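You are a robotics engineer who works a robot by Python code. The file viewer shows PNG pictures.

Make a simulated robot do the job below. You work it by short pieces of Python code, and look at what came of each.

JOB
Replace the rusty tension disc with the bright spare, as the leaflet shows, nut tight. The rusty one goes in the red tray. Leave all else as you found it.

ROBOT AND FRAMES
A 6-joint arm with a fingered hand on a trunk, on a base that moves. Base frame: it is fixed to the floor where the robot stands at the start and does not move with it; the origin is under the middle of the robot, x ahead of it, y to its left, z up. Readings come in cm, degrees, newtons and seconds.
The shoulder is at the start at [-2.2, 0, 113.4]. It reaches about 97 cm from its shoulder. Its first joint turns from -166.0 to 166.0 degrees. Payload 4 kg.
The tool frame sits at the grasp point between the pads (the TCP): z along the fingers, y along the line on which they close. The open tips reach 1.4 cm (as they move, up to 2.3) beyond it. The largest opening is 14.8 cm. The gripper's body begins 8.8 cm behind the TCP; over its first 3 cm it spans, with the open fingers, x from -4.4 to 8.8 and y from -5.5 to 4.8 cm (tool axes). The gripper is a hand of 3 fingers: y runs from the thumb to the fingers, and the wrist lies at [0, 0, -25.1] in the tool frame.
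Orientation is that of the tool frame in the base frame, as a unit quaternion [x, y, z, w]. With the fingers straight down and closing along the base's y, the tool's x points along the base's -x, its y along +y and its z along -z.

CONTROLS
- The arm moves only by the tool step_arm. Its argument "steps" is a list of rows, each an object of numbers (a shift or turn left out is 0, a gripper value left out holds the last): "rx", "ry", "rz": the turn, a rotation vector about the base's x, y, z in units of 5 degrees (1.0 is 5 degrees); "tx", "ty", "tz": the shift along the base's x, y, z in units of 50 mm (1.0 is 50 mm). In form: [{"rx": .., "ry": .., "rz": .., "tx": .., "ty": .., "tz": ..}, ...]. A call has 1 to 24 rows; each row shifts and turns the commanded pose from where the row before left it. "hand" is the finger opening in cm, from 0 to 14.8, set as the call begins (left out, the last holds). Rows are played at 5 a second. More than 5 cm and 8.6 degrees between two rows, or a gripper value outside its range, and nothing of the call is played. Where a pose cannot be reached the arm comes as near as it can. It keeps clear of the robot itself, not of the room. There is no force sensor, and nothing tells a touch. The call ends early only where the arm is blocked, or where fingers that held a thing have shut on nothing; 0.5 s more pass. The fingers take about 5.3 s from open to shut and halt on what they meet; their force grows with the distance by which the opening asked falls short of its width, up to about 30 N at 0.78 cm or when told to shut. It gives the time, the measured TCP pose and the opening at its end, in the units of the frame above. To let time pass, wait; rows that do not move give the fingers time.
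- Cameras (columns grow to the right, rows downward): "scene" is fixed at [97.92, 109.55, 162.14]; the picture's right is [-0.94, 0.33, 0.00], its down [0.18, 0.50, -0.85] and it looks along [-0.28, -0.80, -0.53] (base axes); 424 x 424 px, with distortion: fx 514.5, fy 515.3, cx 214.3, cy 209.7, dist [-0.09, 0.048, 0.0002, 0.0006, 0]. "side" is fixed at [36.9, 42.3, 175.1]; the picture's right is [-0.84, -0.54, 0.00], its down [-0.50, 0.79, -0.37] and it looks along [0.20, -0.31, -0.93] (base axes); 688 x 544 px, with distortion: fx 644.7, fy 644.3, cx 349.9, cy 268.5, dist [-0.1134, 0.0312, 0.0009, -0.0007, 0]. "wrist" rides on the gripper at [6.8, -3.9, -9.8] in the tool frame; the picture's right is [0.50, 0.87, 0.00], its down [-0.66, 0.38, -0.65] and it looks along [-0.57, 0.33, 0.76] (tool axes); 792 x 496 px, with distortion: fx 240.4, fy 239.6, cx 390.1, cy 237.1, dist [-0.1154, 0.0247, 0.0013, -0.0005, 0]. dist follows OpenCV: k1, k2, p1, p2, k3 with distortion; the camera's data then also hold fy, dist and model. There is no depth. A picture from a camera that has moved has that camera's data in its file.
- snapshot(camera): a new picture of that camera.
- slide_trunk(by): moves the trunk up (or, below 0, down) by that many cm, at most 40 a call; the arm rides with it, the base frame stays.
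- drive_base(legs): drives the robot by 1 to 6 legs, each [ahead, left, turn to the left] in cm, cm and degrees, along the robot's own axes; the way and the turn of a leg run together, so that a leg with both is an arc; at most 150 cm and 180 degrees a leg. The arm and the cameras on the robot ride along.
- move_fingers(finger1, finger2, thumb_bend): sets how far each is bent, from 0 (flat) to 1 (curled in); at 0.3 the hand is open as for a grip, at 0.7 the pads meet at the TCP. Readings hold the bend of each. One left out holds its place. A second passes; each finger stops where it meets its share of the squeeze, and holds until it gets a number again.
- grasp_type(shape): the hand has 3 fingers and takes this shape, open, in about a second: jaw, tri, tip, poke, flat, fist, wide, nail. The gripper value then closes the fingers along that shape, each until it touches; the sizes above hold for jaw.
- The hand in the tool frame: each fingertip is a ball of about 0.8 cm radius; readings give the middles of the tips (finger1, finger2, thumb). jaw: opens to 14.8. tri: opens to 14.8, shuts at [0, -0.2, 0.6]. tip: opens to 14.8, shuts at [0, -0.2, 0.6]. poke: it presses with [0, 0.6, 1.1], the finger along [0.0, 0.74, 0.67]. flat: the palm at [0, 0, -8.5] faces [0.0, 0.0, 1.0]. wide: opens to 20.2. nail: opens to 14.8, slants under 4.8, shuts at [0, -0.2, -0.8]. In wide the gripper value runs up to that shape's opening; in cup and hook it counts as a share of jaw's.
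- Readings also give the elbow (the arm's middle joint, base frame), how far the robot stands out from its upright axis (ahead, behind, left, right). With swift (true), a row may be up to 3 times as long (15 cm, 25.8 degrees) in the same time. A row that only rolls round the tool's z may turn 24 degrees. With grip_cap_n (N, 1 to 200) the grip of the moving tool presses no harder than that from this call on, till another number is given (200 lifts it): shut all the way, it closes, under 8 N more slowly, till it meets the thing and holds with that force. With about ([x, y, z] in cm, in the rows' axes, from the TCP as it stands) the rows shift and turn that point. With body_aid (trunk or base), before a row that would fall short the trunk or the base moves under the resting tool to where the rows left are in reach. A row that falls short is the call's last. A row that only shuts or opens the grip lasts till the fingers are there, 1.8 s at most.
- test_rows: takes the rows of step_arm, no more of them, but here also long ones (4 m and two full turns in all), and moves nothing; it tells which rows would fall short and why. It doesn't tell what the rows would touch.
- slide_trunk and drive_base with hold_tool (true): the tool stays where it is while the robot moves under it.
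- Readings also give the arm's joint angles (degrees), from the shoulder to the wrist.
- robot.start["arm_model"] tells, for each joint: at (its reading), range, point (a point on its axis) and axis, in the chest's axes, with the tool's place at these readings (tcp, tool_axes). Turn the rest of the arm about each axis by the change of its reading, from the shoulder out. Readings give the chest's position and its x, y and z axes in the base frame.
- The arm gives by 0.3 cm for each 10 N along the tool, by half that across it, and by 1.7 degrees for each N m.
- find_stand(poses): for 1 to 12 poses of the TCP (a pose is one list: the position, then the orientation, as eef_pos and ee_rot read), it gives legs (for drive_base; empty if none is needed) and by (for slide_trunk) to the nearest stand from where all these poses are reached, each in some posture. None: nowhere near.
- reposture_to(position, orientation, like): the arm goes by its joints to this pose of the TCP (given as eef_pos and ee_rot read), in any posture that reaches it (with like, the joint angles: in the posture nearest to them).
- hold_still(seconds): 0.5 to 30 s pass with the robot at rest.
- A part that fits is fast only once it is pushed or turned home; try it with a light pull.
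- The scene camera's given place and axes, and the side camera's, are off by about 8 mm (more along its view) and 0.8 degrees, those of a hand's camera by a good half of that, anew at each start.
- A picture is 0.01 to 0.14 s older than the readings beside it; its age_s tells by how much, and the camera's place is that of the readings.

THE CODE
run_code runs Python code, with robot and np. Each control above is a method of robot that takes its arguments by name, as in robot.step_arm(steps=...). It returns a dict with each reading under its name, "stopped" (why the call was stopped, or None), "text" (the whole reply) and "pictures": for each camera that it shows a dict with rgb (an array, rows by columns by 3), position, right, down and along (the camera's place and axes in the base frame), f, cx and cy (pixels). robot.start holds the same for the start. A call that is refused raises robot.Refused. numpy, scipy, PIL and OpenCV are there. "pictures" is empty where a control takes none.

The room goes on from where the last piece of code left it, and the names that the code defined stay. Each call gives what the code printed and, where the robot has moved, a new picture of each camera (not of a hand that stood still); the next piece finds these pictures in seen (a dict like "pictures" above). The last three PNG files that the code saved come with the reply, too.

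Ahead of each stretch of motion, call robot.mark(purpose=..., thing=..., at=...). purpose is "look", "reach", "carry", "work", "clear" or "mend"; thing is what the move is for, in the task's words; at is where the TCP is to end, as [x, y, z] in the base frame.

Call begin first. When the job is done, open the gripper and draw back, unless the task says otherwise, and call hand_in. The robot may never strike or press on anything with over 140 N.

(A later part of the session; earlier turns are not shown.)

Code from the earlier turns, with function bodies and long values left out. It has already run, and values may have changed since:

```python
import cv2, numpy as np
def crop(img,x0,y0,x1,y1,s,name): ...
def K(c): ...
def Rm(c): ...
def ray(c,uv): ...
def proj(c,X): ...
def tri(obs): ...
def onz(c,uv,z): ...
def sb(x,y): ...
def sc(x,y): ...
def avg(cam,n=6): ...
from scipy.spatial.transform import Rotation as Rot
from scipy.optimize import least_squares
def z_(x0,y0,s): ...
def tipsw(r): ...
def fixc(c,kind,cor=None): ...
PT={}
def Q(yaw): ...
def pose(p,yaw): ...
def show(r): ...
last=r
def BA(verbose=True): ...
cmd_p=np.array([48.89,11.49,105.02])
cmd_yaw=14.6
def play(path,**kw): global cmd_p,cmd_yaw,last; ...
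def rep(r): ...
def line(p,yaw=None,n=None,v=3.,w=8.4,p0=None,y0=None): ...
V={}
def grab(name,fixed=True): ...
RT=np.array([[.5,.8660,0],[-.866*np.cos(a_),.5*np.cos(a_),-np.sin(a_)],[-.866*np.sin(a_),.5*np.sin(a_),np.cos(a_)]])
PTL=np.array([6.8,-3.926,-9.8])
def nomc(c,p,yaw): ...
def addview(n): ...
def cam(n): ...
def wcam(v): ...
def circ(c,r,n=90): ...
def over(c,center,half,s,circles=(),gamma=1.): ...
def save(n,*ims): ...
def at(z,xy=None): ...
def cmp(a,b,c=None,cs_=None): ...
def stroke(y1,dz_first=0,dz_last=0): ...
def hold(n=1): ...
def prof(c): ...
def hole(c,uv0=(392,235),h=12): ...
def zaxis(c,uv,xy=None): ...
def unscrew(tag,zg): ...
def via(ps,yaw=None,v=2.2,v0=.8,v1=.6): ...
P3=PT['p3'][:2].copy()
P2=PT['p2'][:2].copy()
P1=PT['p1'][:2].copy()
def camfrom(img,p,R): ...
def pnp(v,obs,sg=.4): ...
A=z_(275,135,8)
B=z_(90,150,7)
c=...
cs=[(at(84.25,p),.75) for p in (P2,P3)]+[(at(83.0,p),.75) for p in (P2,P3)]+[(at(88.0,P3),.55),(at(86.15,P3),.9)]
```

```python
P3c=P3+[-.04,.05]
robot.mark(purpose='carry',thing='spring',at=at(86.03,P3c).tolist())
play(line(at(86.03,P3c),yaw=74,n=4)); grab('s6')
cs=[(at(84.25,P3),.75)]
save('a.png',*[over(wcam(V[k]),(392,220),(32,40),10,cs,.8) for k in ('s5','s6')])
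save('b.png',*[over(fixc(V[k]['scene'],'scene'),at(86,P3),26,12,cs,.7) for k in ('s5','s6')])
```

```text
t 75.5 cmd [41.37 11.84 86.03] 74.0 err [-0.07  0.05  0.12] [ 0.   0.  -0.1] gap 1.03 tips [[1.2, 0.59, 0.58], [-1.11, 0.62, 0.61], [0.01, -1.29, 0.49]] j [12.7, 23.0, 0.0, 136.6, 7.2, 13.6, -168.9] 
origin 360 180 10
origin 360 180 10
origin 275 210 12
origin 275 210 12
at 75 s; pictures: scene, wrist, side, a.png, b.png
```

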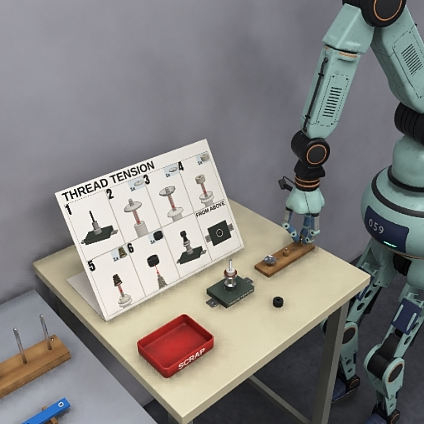

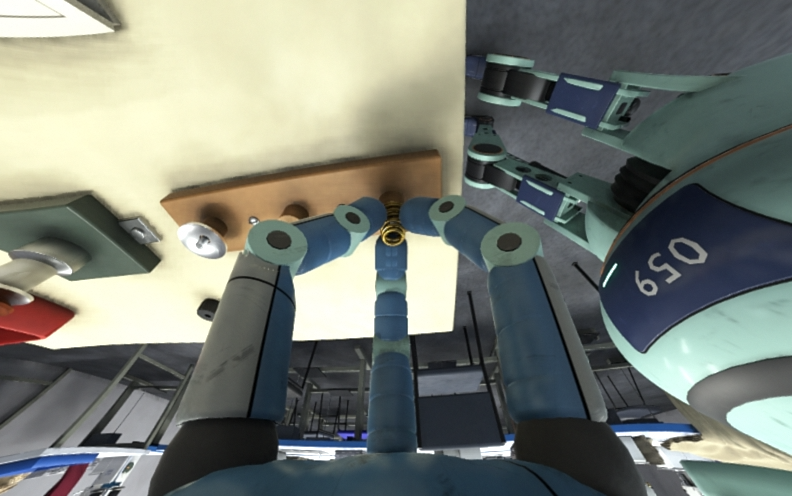

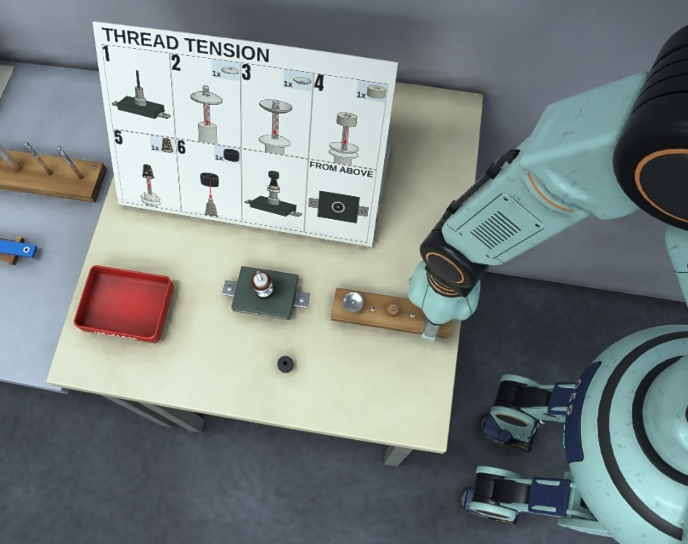

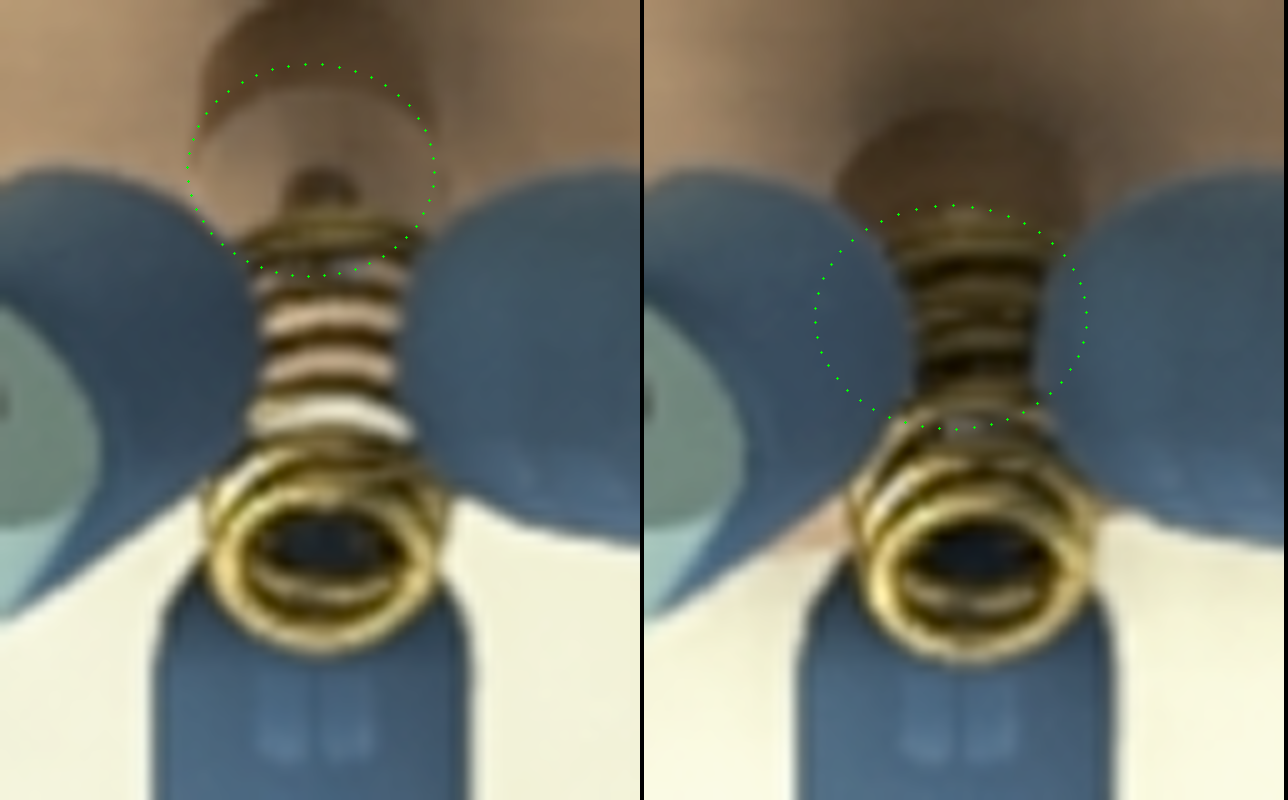

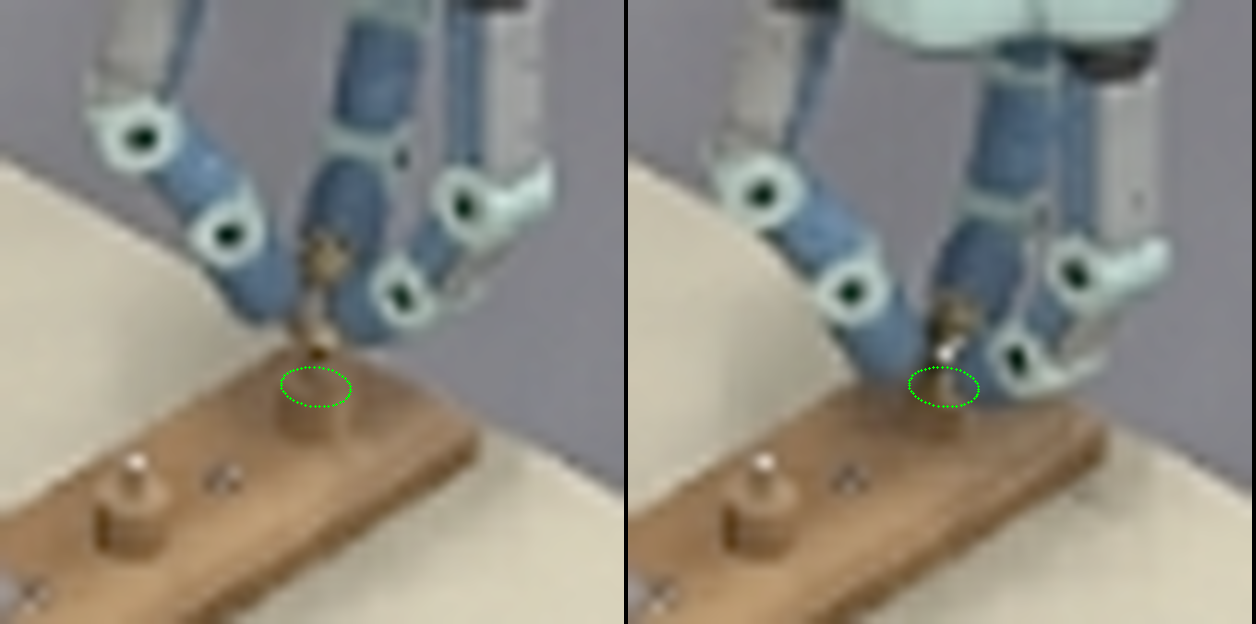

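```python
robot.mark(purpose='clear',thing='spring',at=at(88.5,P3c).tolist())
play(hold(),hand=2.8); grab('s7')
robot.mark(purpose='reach',thing='spacer',at=at(89.6).tolist())
play(via([at(88.6,P3c),[45,13.3,91.8],[61.5,20.2,94.6],at(93.0)],yaw=78,v=2.8)); grab('c1')
save('a.png',over(wcam(V['s7']),(392,220),(32,40),10,cs,.8),over(fixc(V['c1']['scene'],'scene'),at(85,P3),20,16,[],.8))
cs=[(at(91.6),.25),(at(88.85),1.0),(at(87.95),1.0),(at(88.2),1.5),(at(87.3),1.5)]
save('b.png',over(wcam(V['c1']),at(89.5),(32,40),10,[],.8),over(wcam(V['c1']),at(89.5),(32,40),10,cs,.8))
save('c.png',over(fixc(V['s7']['scene'],'scene'),at(89),16,20,cs,.8),over(wcam(V['s5']),(45,260),(45,45),7,cs,.8))
```

```text
t 76.6 cmd [41.37 11.84 86.03] 74.0 err [-0.1   0.08  0.01] [ 0.09  0.07 -0.1 ] gap 2.78 tips [[1.88, 1.03, 0.54], [-1.85, 1.11, 0.62], [0.0, -2.16, 0.58]] j [12.7, 23.2, 0.0, 136.6, 7.3, 13.4, -169.1] 
t 80.1 cmd [64.86 21.63 93.  ] 78.0 err [ 0.    0.01 -0.04] [-0.23  0.11 -0.18] gap 2.72 tips [[1.88, 1.03, 0.54], [-1.85, 1.11, 0.62], [0.0, -2.16, 0.58]] j [3.7, 38.0, 0.0, 84.3, 0.5, 50.7, -157.2] 
origin 360 180 10
origin 281 219 16
origin 358 156 10
origin 358 156 10
origin 214 252 20
origin 0 215 7
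at 80 s; pictures: scene, wrist, side, a.png, b.png, c.png
```

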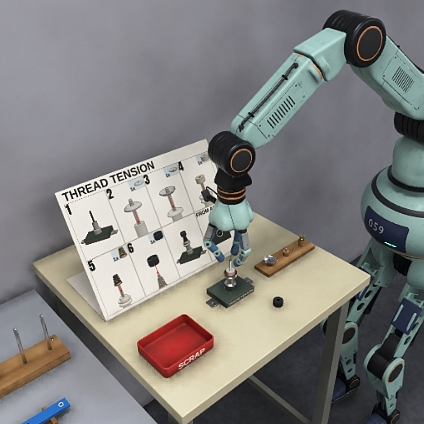

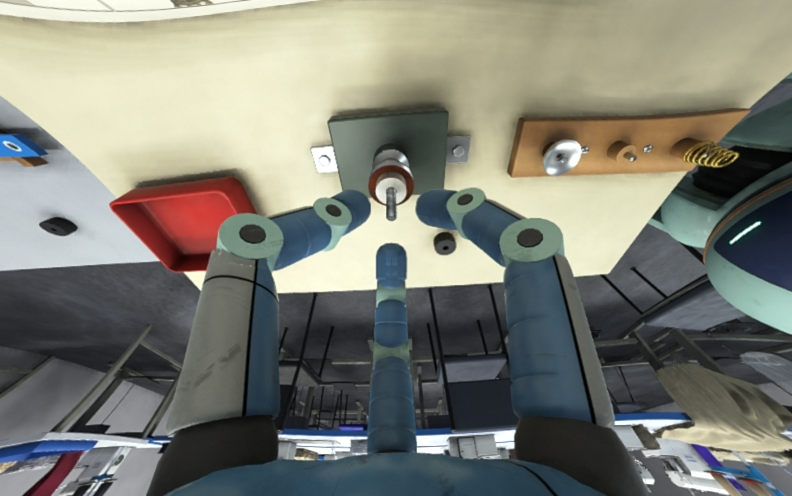

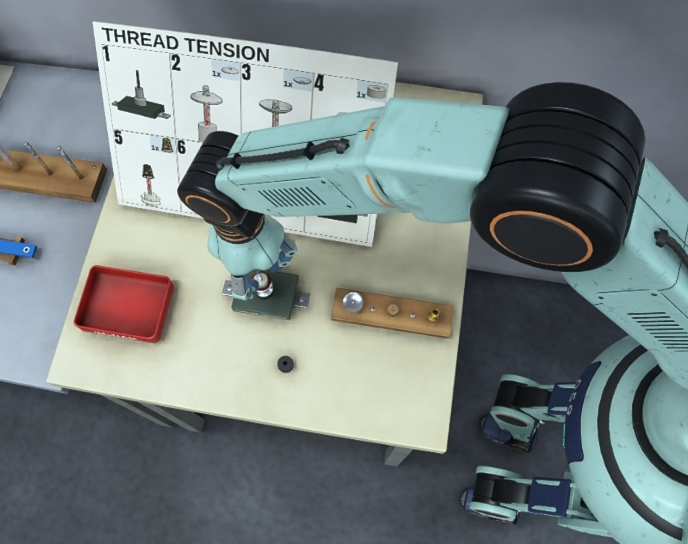

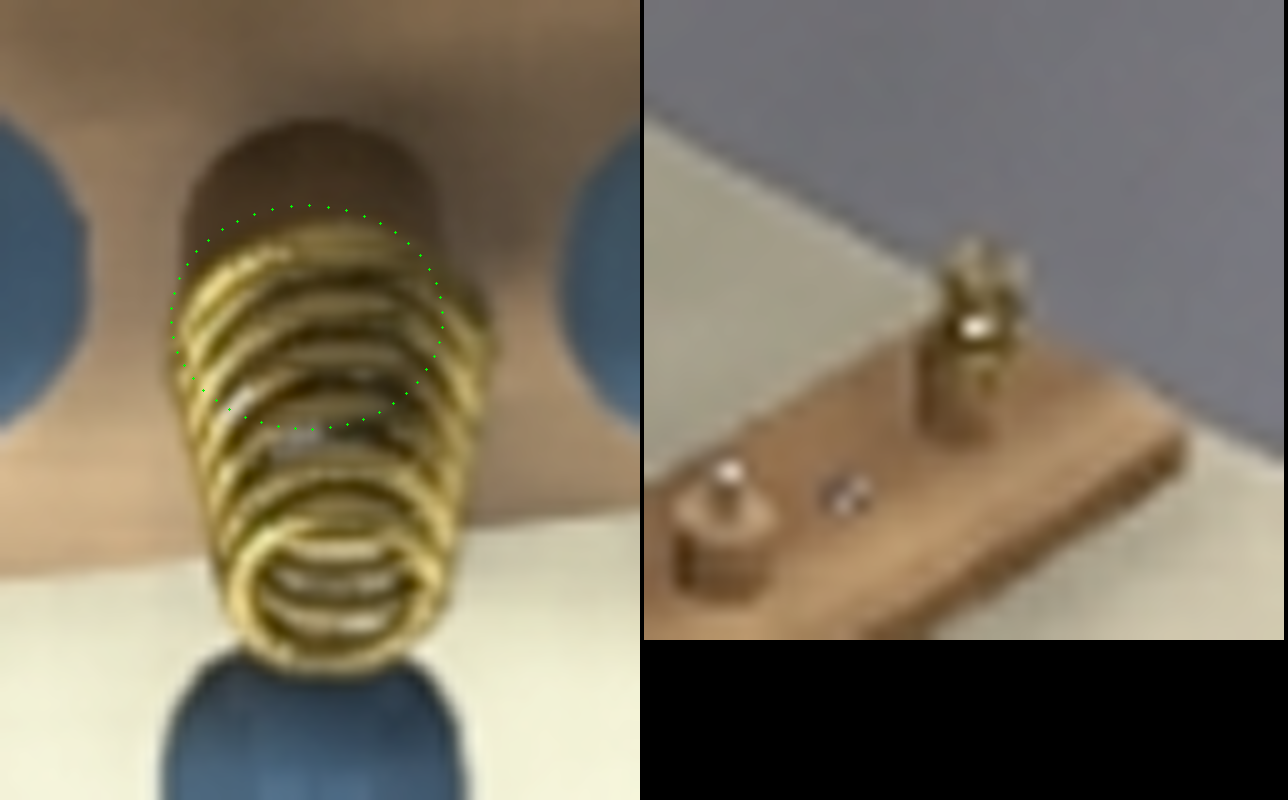

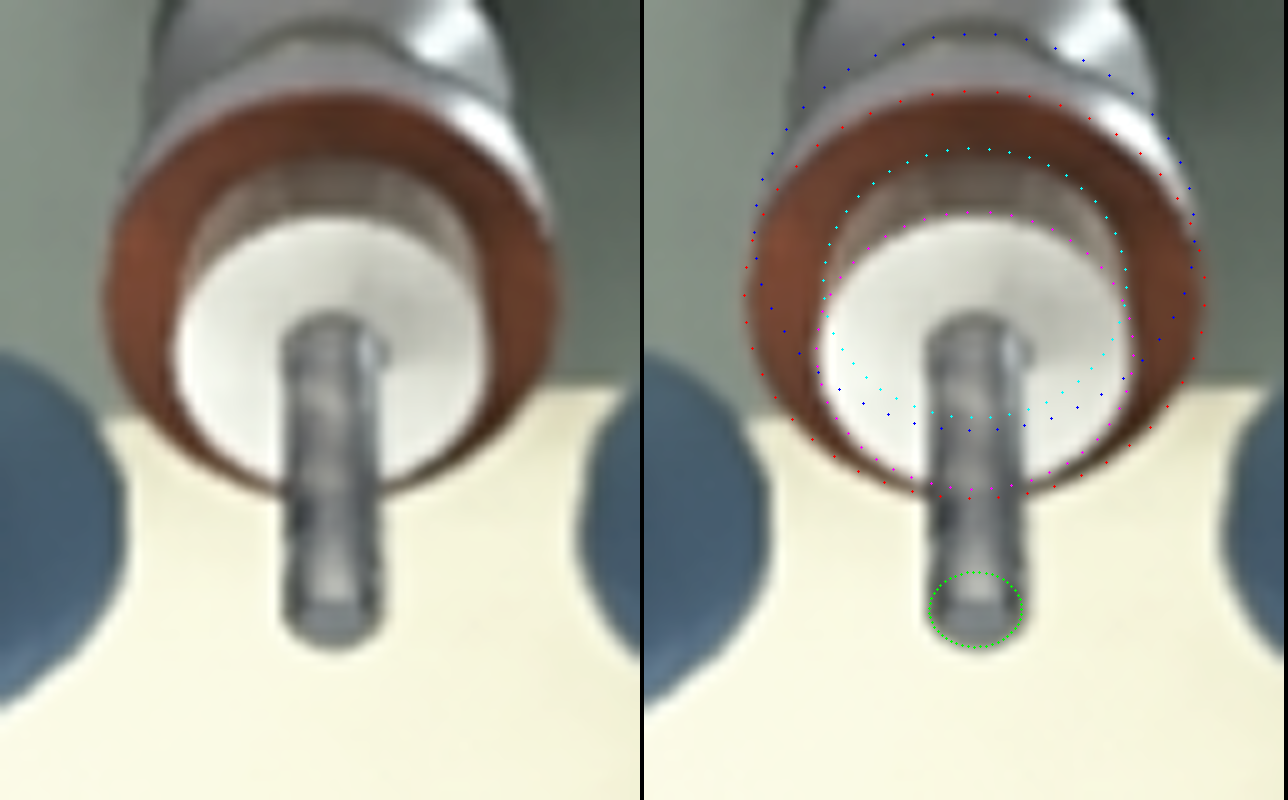

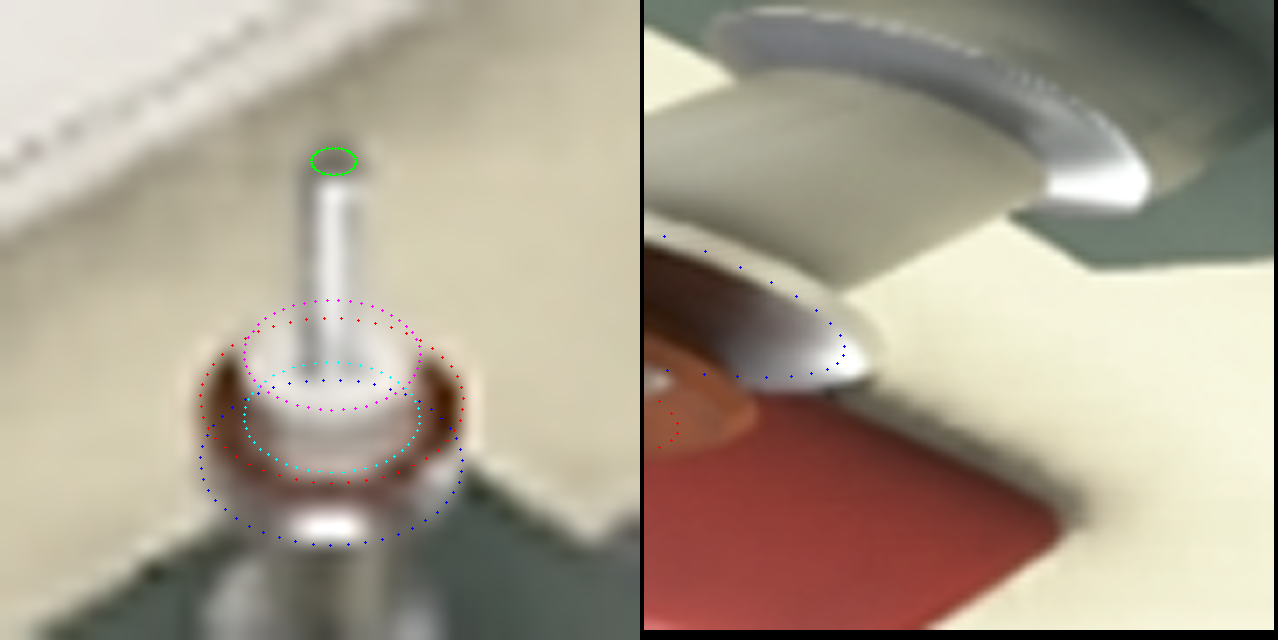

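```python
robot.mark(purpose='reach',thing='spacer',at=at(89.48).tolist())
play(line(at(89.48),n=4)); grab('c2')
play(hold(),hand=0,grip_cap_n=6); grab('c3')
cs=[(at(91.6),.25),(at(88.85),1.0),(at(88.2),1.5)]
def cmp2(ks,c,cs_,s=8):
    save('a.png',*[over(wcam(V[k]),(392,215),(42,45),s,cs_,.8) for k in ks])
    save('b.png',*[over(fixc(V[k]['scene'],'scene'),c,21,2*s,cs_,.8) for k in ks])
cmp2(('c2','c3'),at(89.5),cs)
```

```text
t 81.2 cmd [64.86 21.63 89.48] 78.0 err [-0.09  0.06 -0.15] [-0.07  0.09 -0.18] gap 2.72 tips [[1.88, 1.03, 0.54], [-1.85, 1.11, 0.62], [0.0, -2.16, 0.58]] j [3.7, 41.3, 0.0, 84.8, 0.5, 47.0, -157.2] 
t 82.5 cmd [64.86 21.63 89.48] 78.0 err [-0.02  0.09 -0.09] [-0.07  0.09 -0.18] gap 1.46 tips [[1.39, 0.77, 0.6], [-1.39, 0.7, 0.62], [0.02, -1.47, 0.59]] j [3.7, 41.2, 0.0, 84.8, 0.5, 47.0, -157.2] 
origin 350 170 8
origin 350 170 8
origin 209 245 16
origin 209 245 16
at 83 s; pictures: scene, wrist, side, a.png, b.png
```

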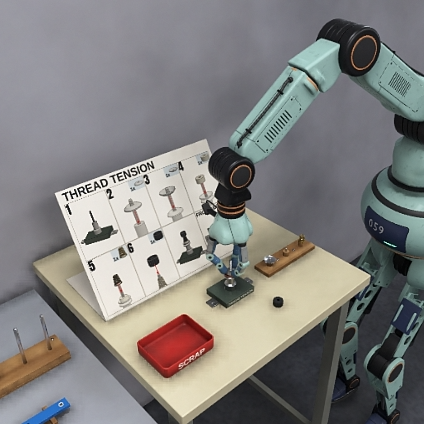

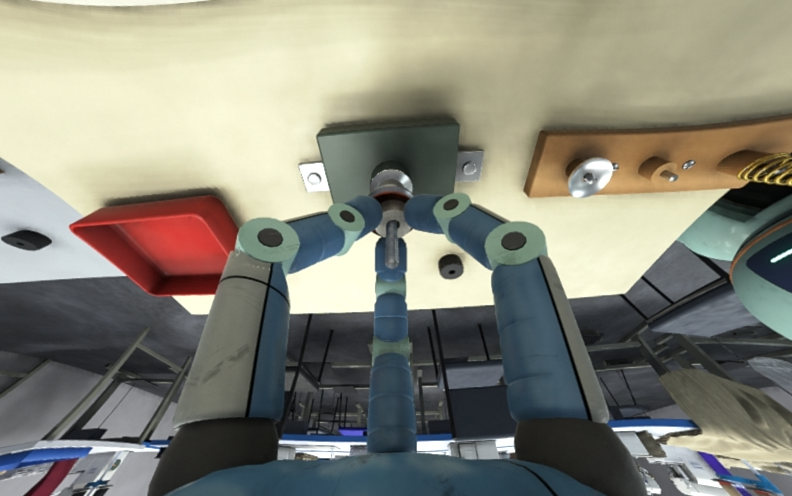

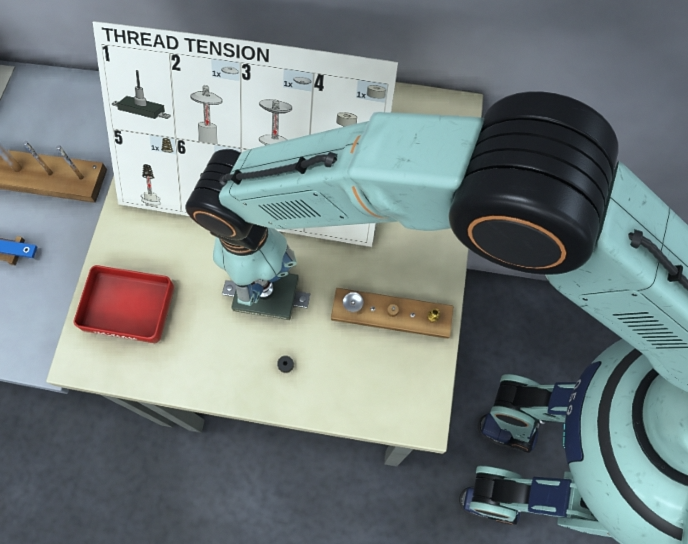

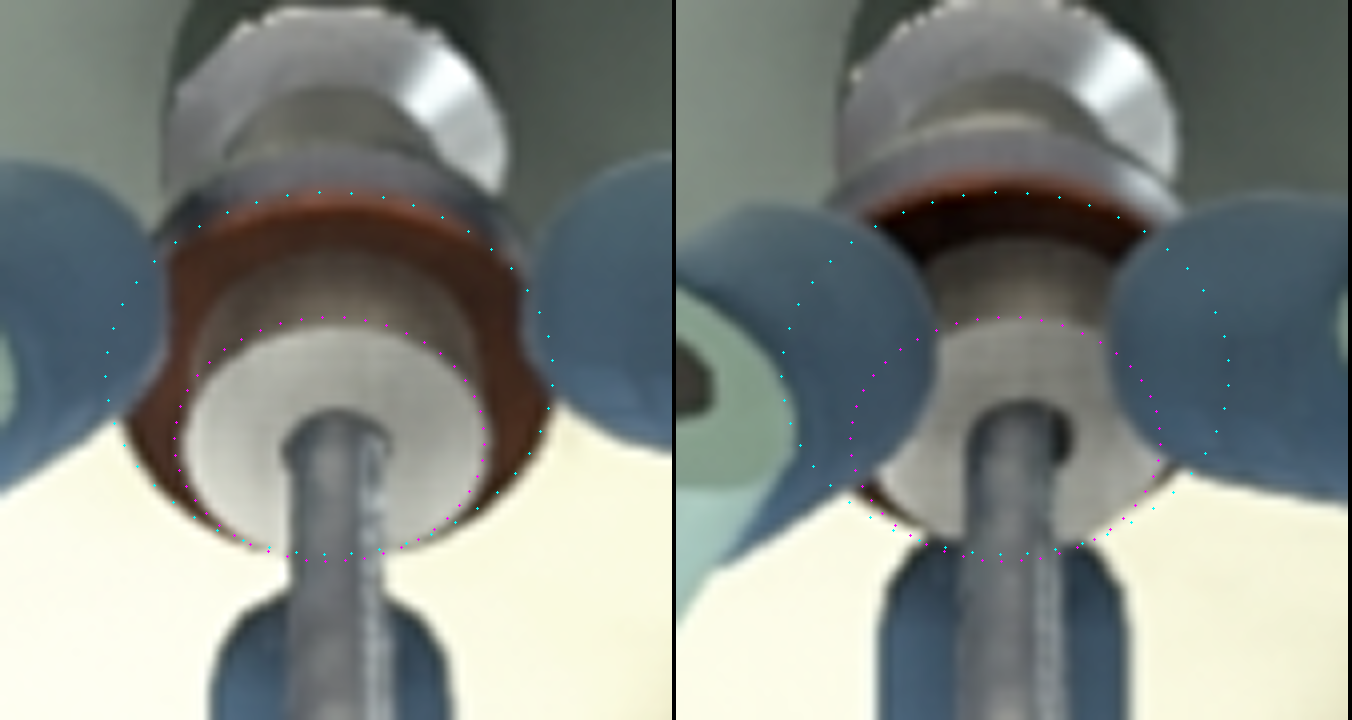

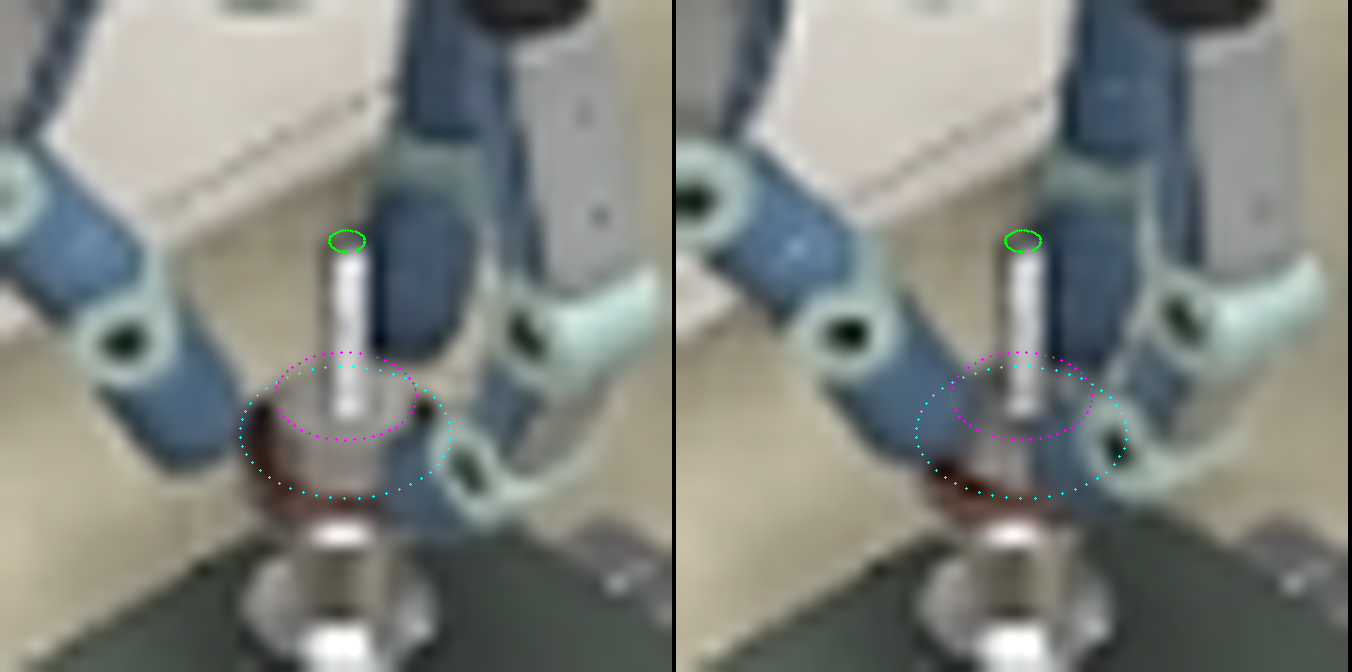

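```python
robot.mark(purpose='carry',thing='spacer',at=at(85.9,P2).tolist())
play(line(at(92.2),n=5)); grab('c4')
cs=[(at(91.6),.25),(at(88.85+2.62),1.0),(at(88.2),1.5)]
cmp2(('c3','c4'),at(90),cs)
```

```text
t 84.0 cmd [64.86 21.63 92.2 ] 78.0 err [-0.14  0.03  0.04] [-0.07  0.09 -0.18] gap 1.51 tips [[1.29, 0.81, 0.63], [-1.39, 0.7, 0.62], [0.02, -1.47, 0.59]] j [3.7, 38.7, 0.0, 84.7, 0.5, 49.6, -157.2] 
origin 350 170 8
origin 350 170 8
origin 209 244 16
origin 209 244 16
at 84 s; pictures: scene, wrist, side, a.png, b.png
```

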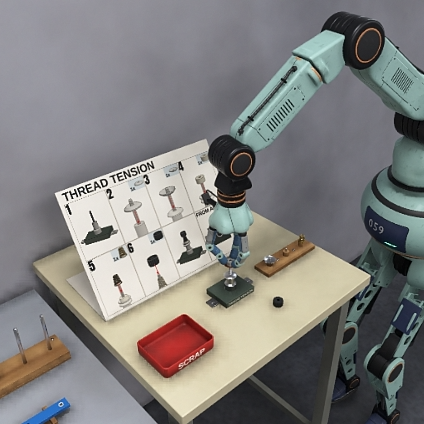

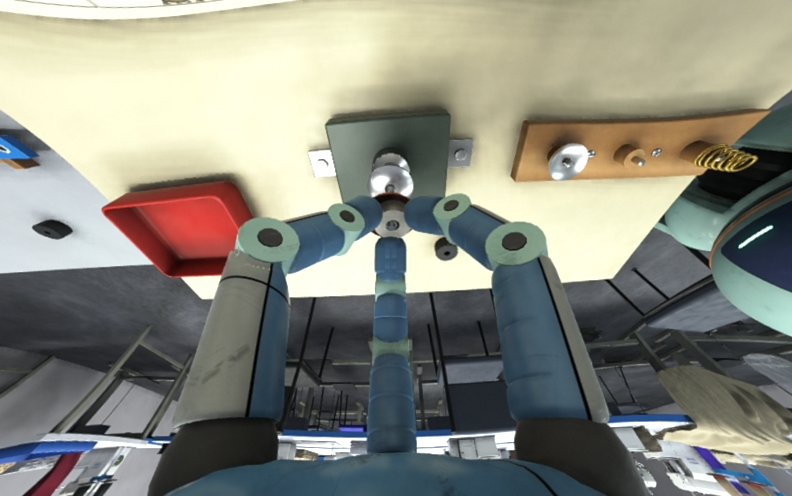

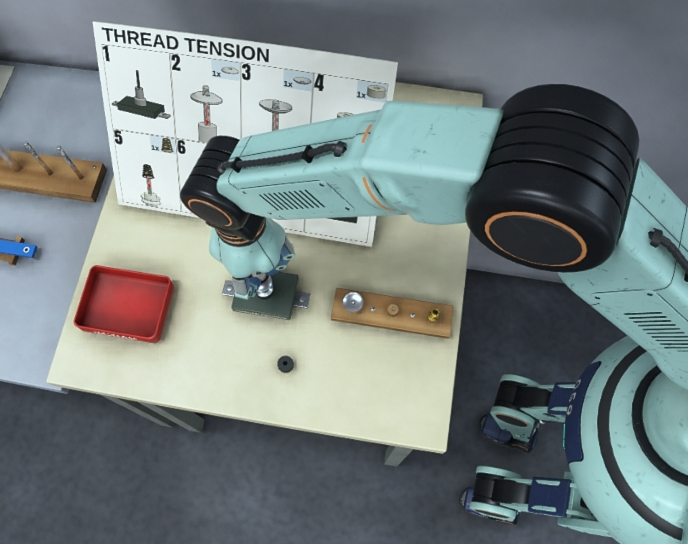

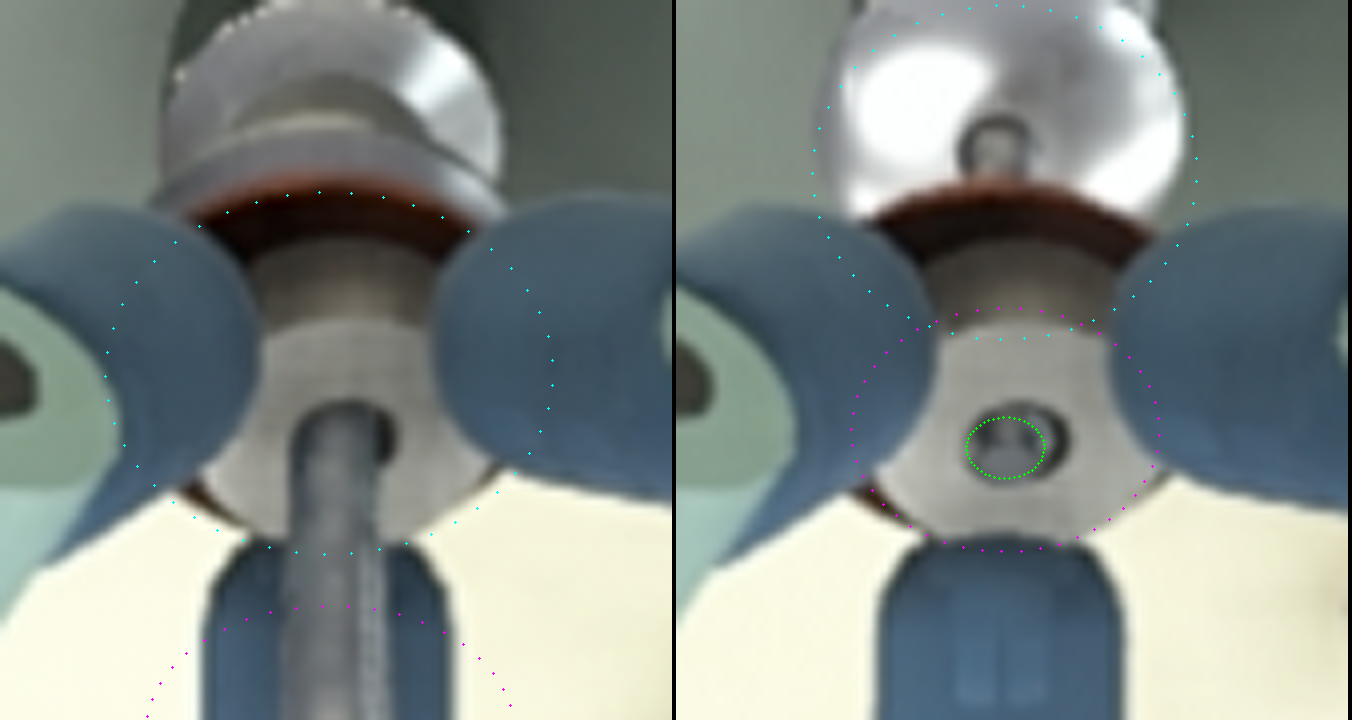

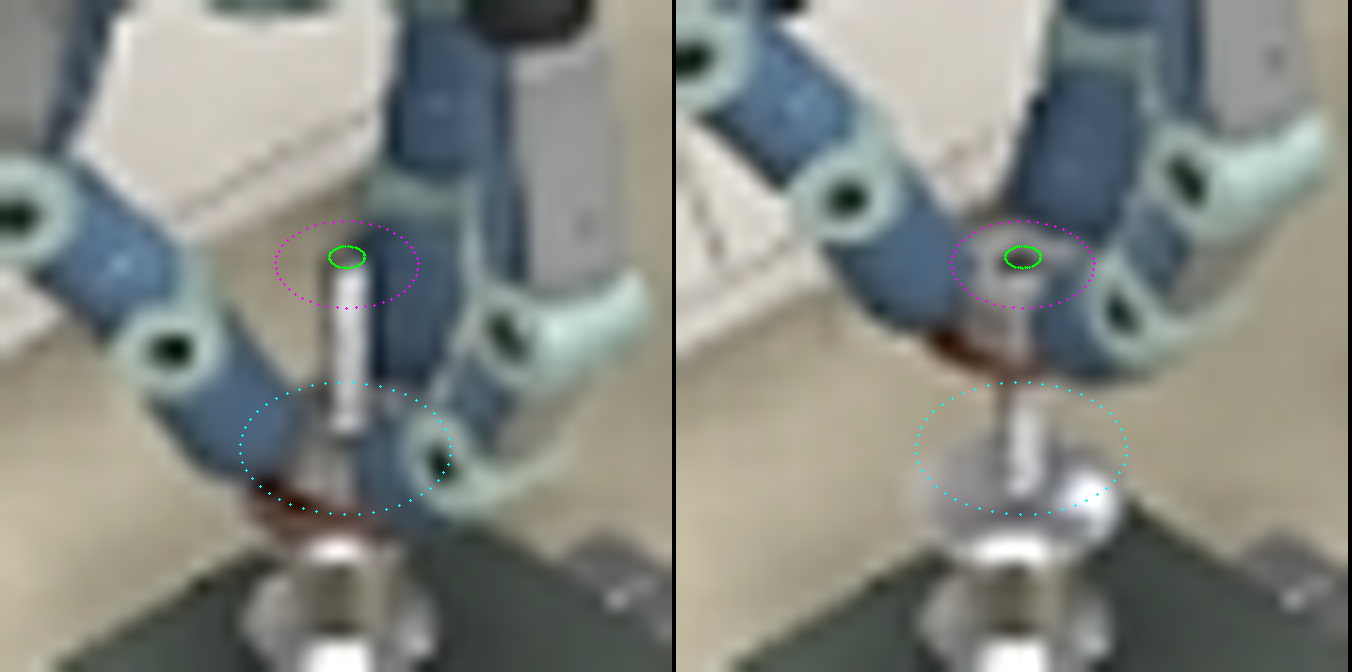

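```python
r=robot.hold_still(seconds=3); rep(r); grab('c5')
save('a.png',*[over(wcam(V[k]),(392,212),(32,36),10,[],.6) for k in ('c4','c5')])
save('b.png',*[over(fixc(V[k]['scene'],'scene'),at(90),16,20,[],.7) for k in ('c4','c5')])
```

```text
t 87.0 cmd [64.86 21.63 92.2 ] 78.0 err [-0.16  0.09  0.  ] [-0.16  0.02 -0.18] gap 1.41 tips [[1.29, 0.81, 0.63], [-1.39, 0.77, 0.59], [0.02, -1.47, 0.59]] j [3.8, 38.6, 0.0, 84.7, 0.6, 49.7, -157.3] 
origin 360 176 10
origin 360 176 10
origin 214 249 20
origin 214 249 20
at 87 s; pictures: scene, wrist, side, a.png, b.png
```

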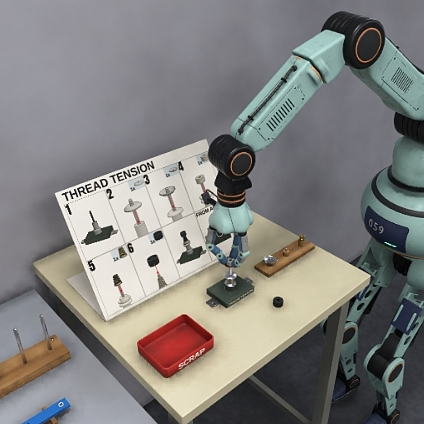

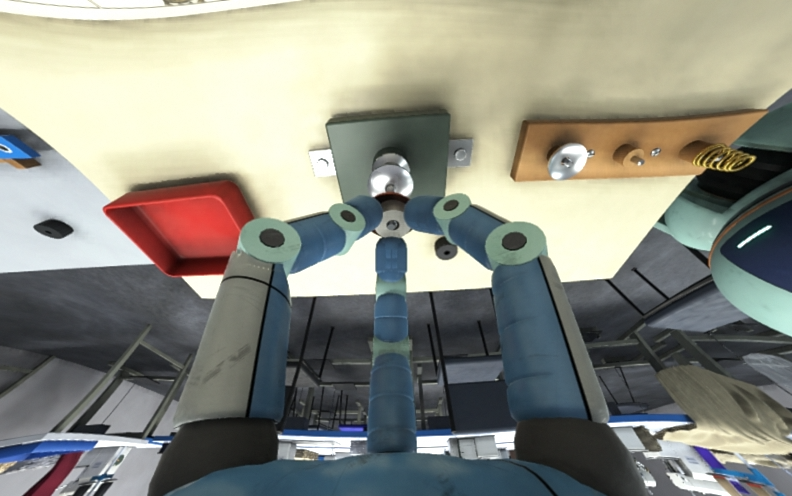

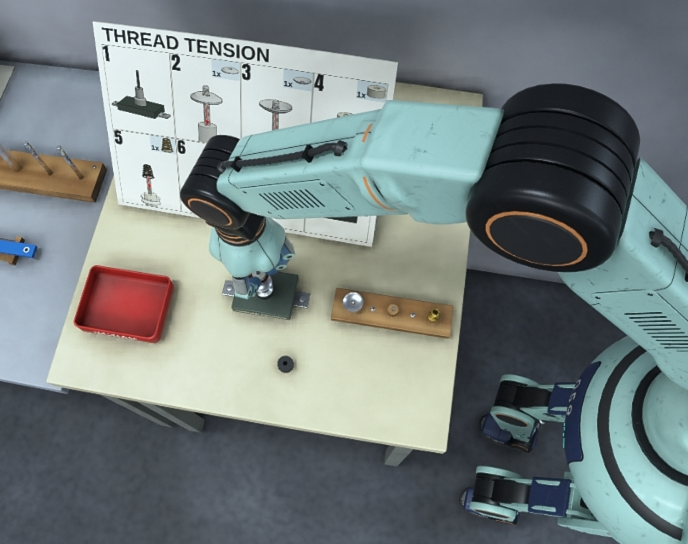

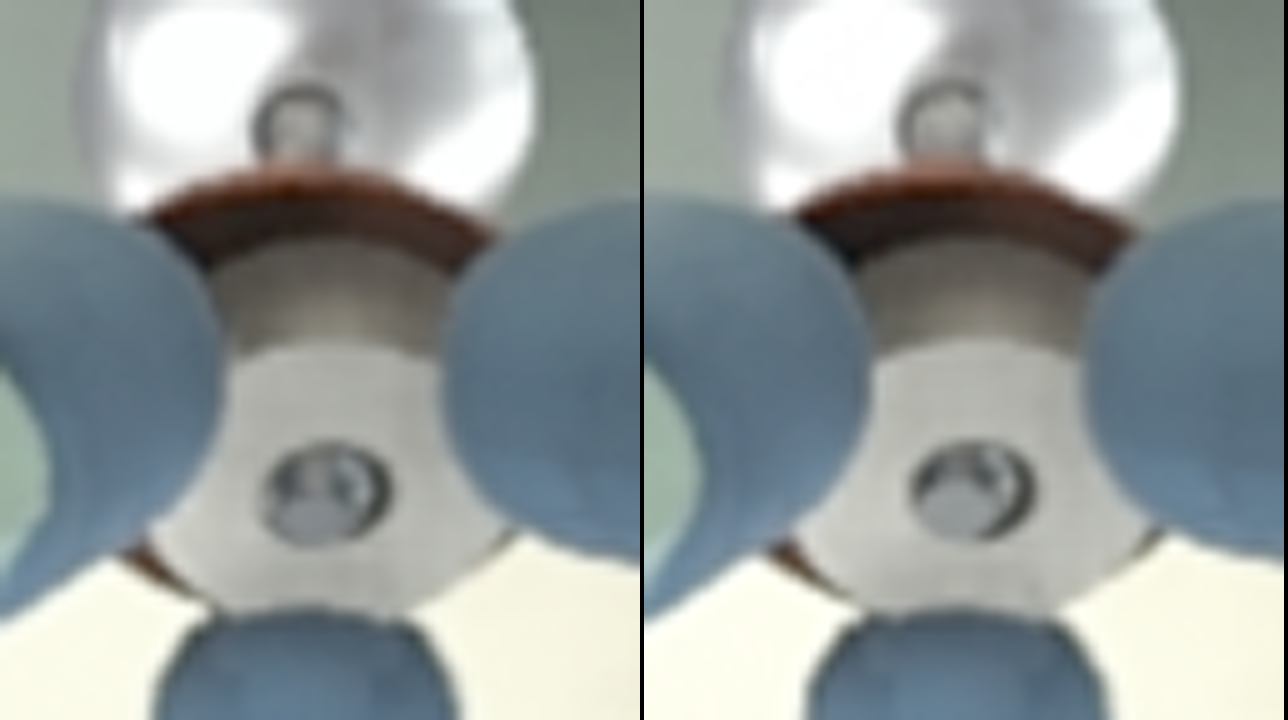

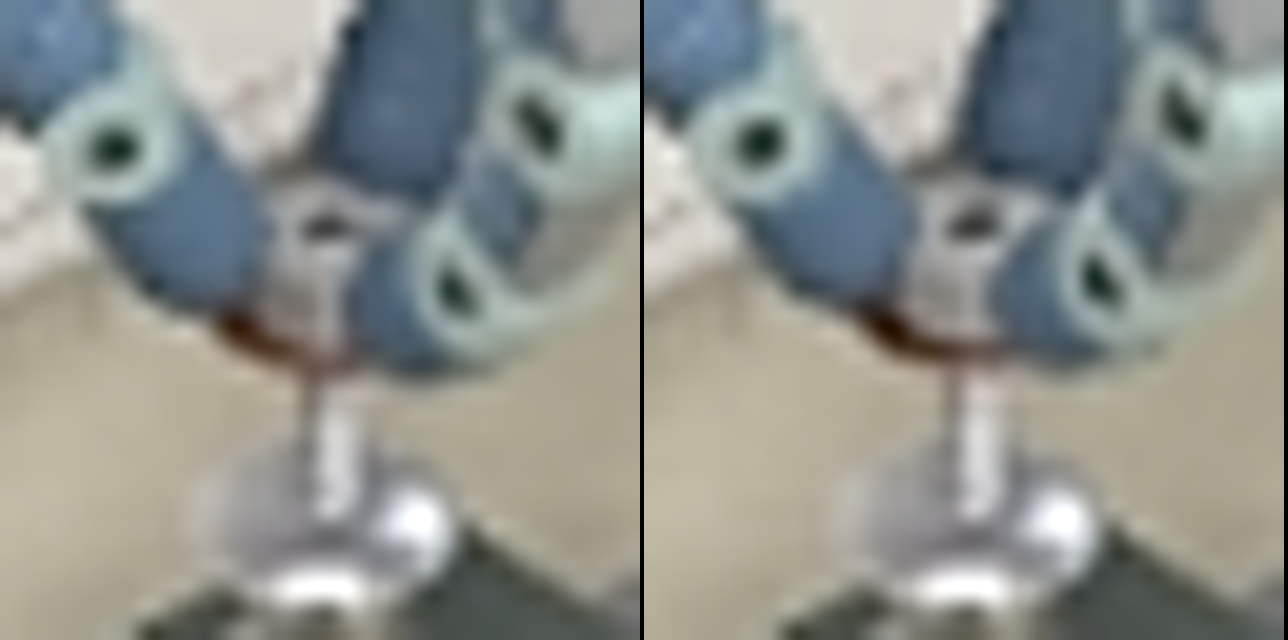

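```python
robot.mark(purpose='mend',thing='rusty tension disc',at=cmd_p.tolist())
play(hold(3),hand=0,grip_cap_n=2); grab('c6')
save('a.png',*[over(wcam(V[k]),(392,212),(32,36),10,[],.6) for k in ('c5','c6')])
save('b.png',*[over(fixc(V[k]['scene'],'scene'),at(90),16,20,[],.7) for k in ('c5','c6')])
```

```text
t 87.9 cmd [64.86 21.63 92.2 ] 78.0 err [-0.16  0.06  0.02] [-0.16  0.02 -0.18] gap 1.42 tips [[1.29, 0.81, 0.63], [-1.39, 0.77, 0.59], [0.01, -1.61, 0.63]] j [3.8, 38.5, 0.0, 84.7, 0.5, 49.7, -157.3] 
origin 360 176 10
origin 360 176 10
origin 214 249 20
origin 214 249 20
at 88 s; pictures: scene, wrist, side, a.png, b.png
```

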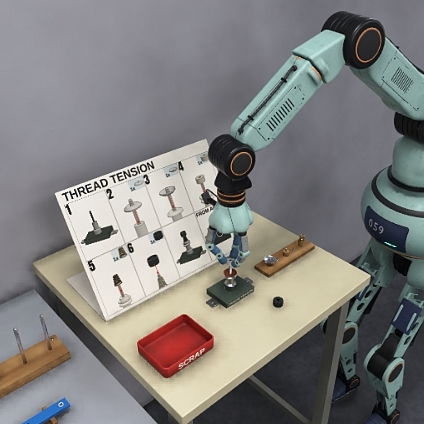

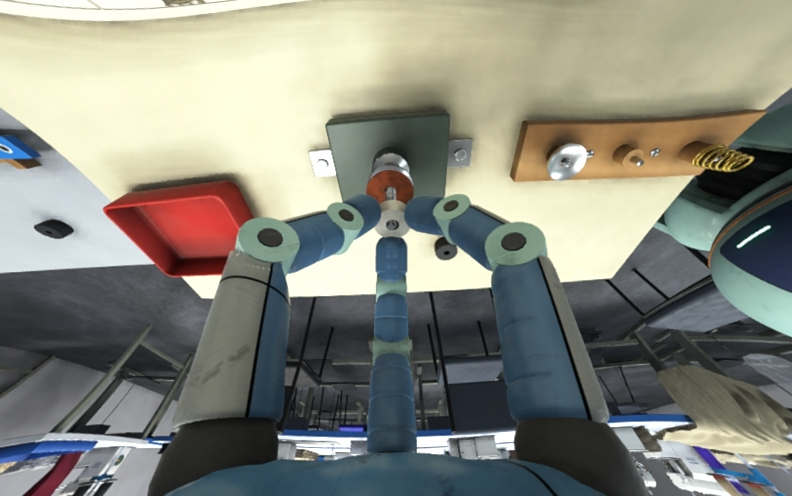

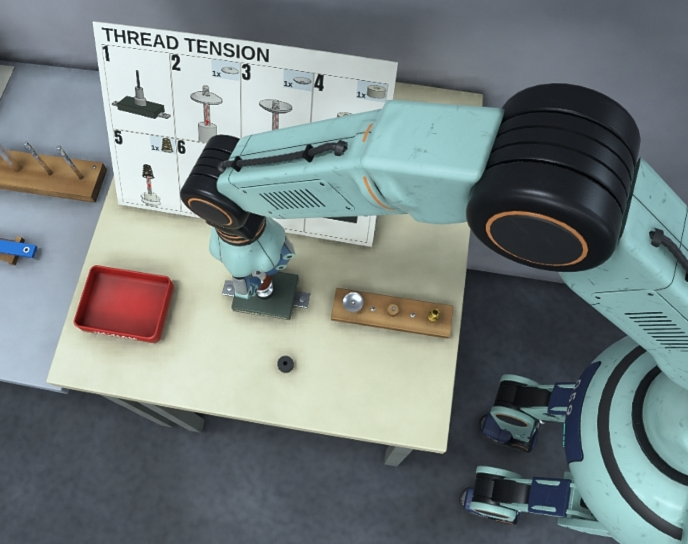

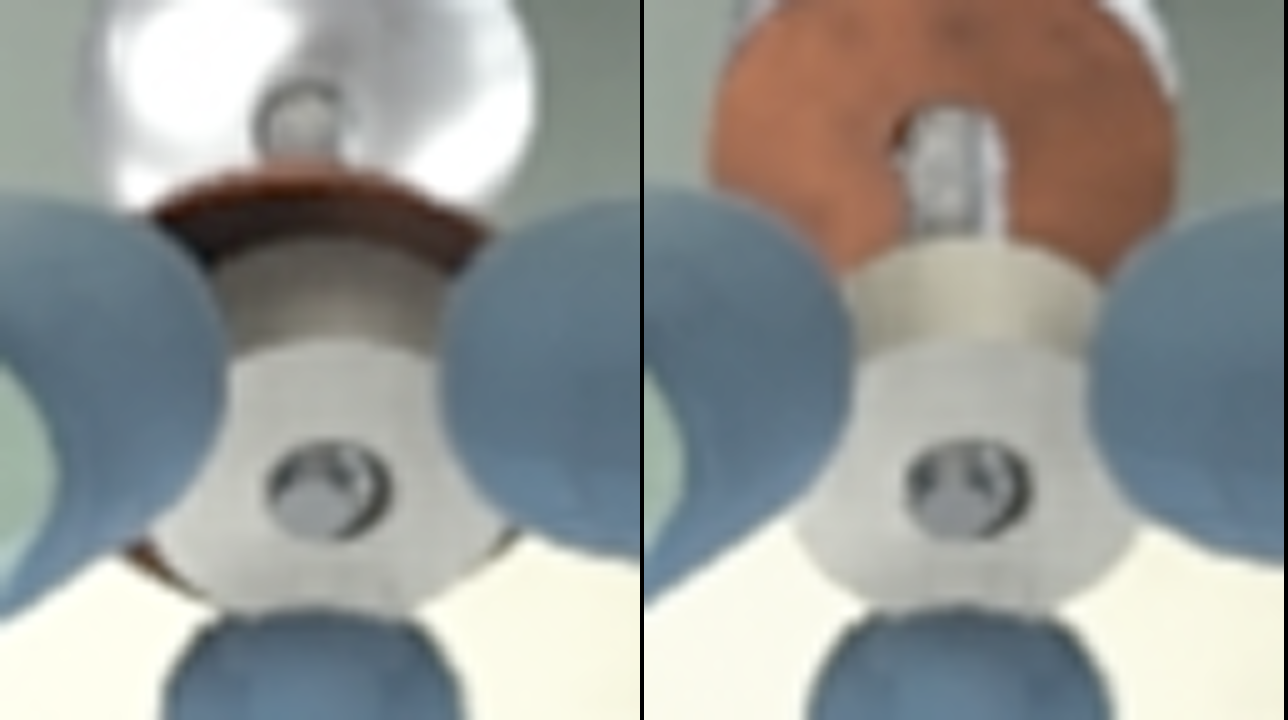

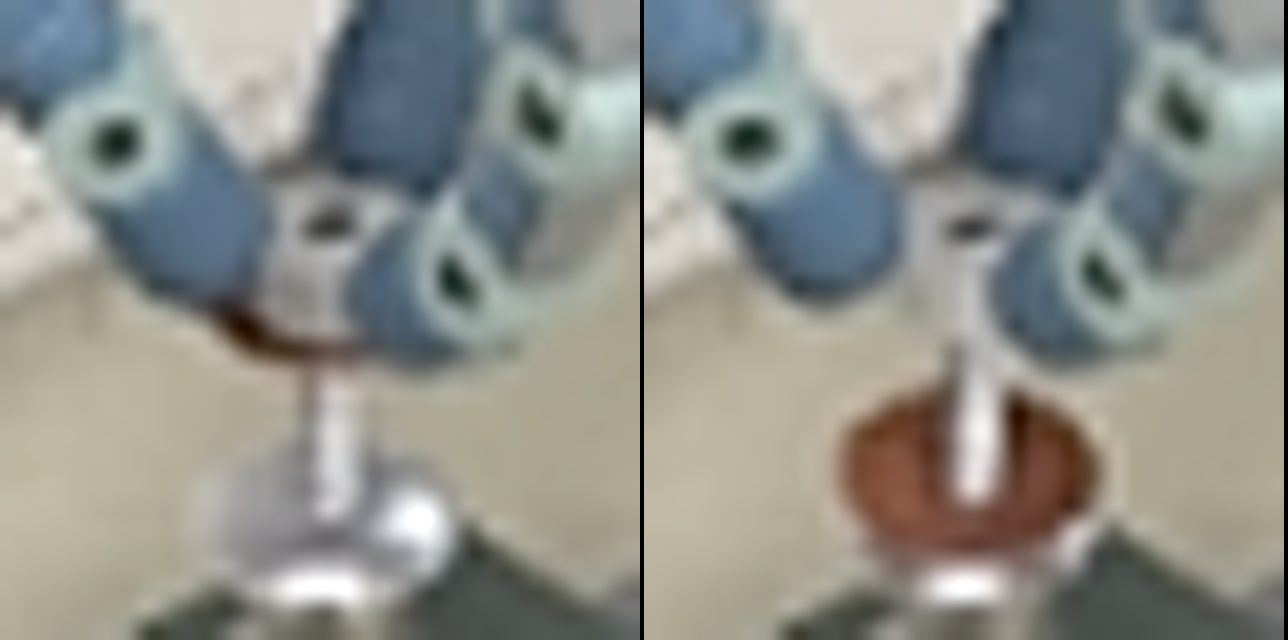

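```python
P2c=P2+[0.0,.04]
robot.mark(purpose='carry',thing='spacer',at=at(85.9,P2c).tolist())
play(via([at(94.1),[62,20.4,94.7],[50,15.4,91.3],at(87.4,P2c)],yaw=76,v=2.4,v0=.5),hand=0,grip_cap_n=4); grab('c7')
cs=[(at(85.3,P2),.22),(at(84.43,P2),.75),(at(83.2,P2),.75),(at(87.4-.65,P2),.35)]
cmp2(('c6','c7'),at(86,P2),cs)
```

```text
t 89.4 cmd [46.93 14.15 87.4 ] 76.0 err [14.65  6.14  7.38] [-0.02 -0.16  1.25] gap 0.0 tips [[0.72, 0.43, 0.61], [-0.71, 0.35, 0.73], [-0.07, -0.78, 0.62]] j [4.7, 31.9, 0.0, 92.9, 0.7, 48.0, -157.7] STOP stopped in row 5: the held thing left the tool; the commanded pose is now the measured one
origin 350 170 8
origin 350 170 8
origin 265 224 16
origin 265 224 16
at 89 s; pictures: scene, wrist, side, a.png, b.png
```

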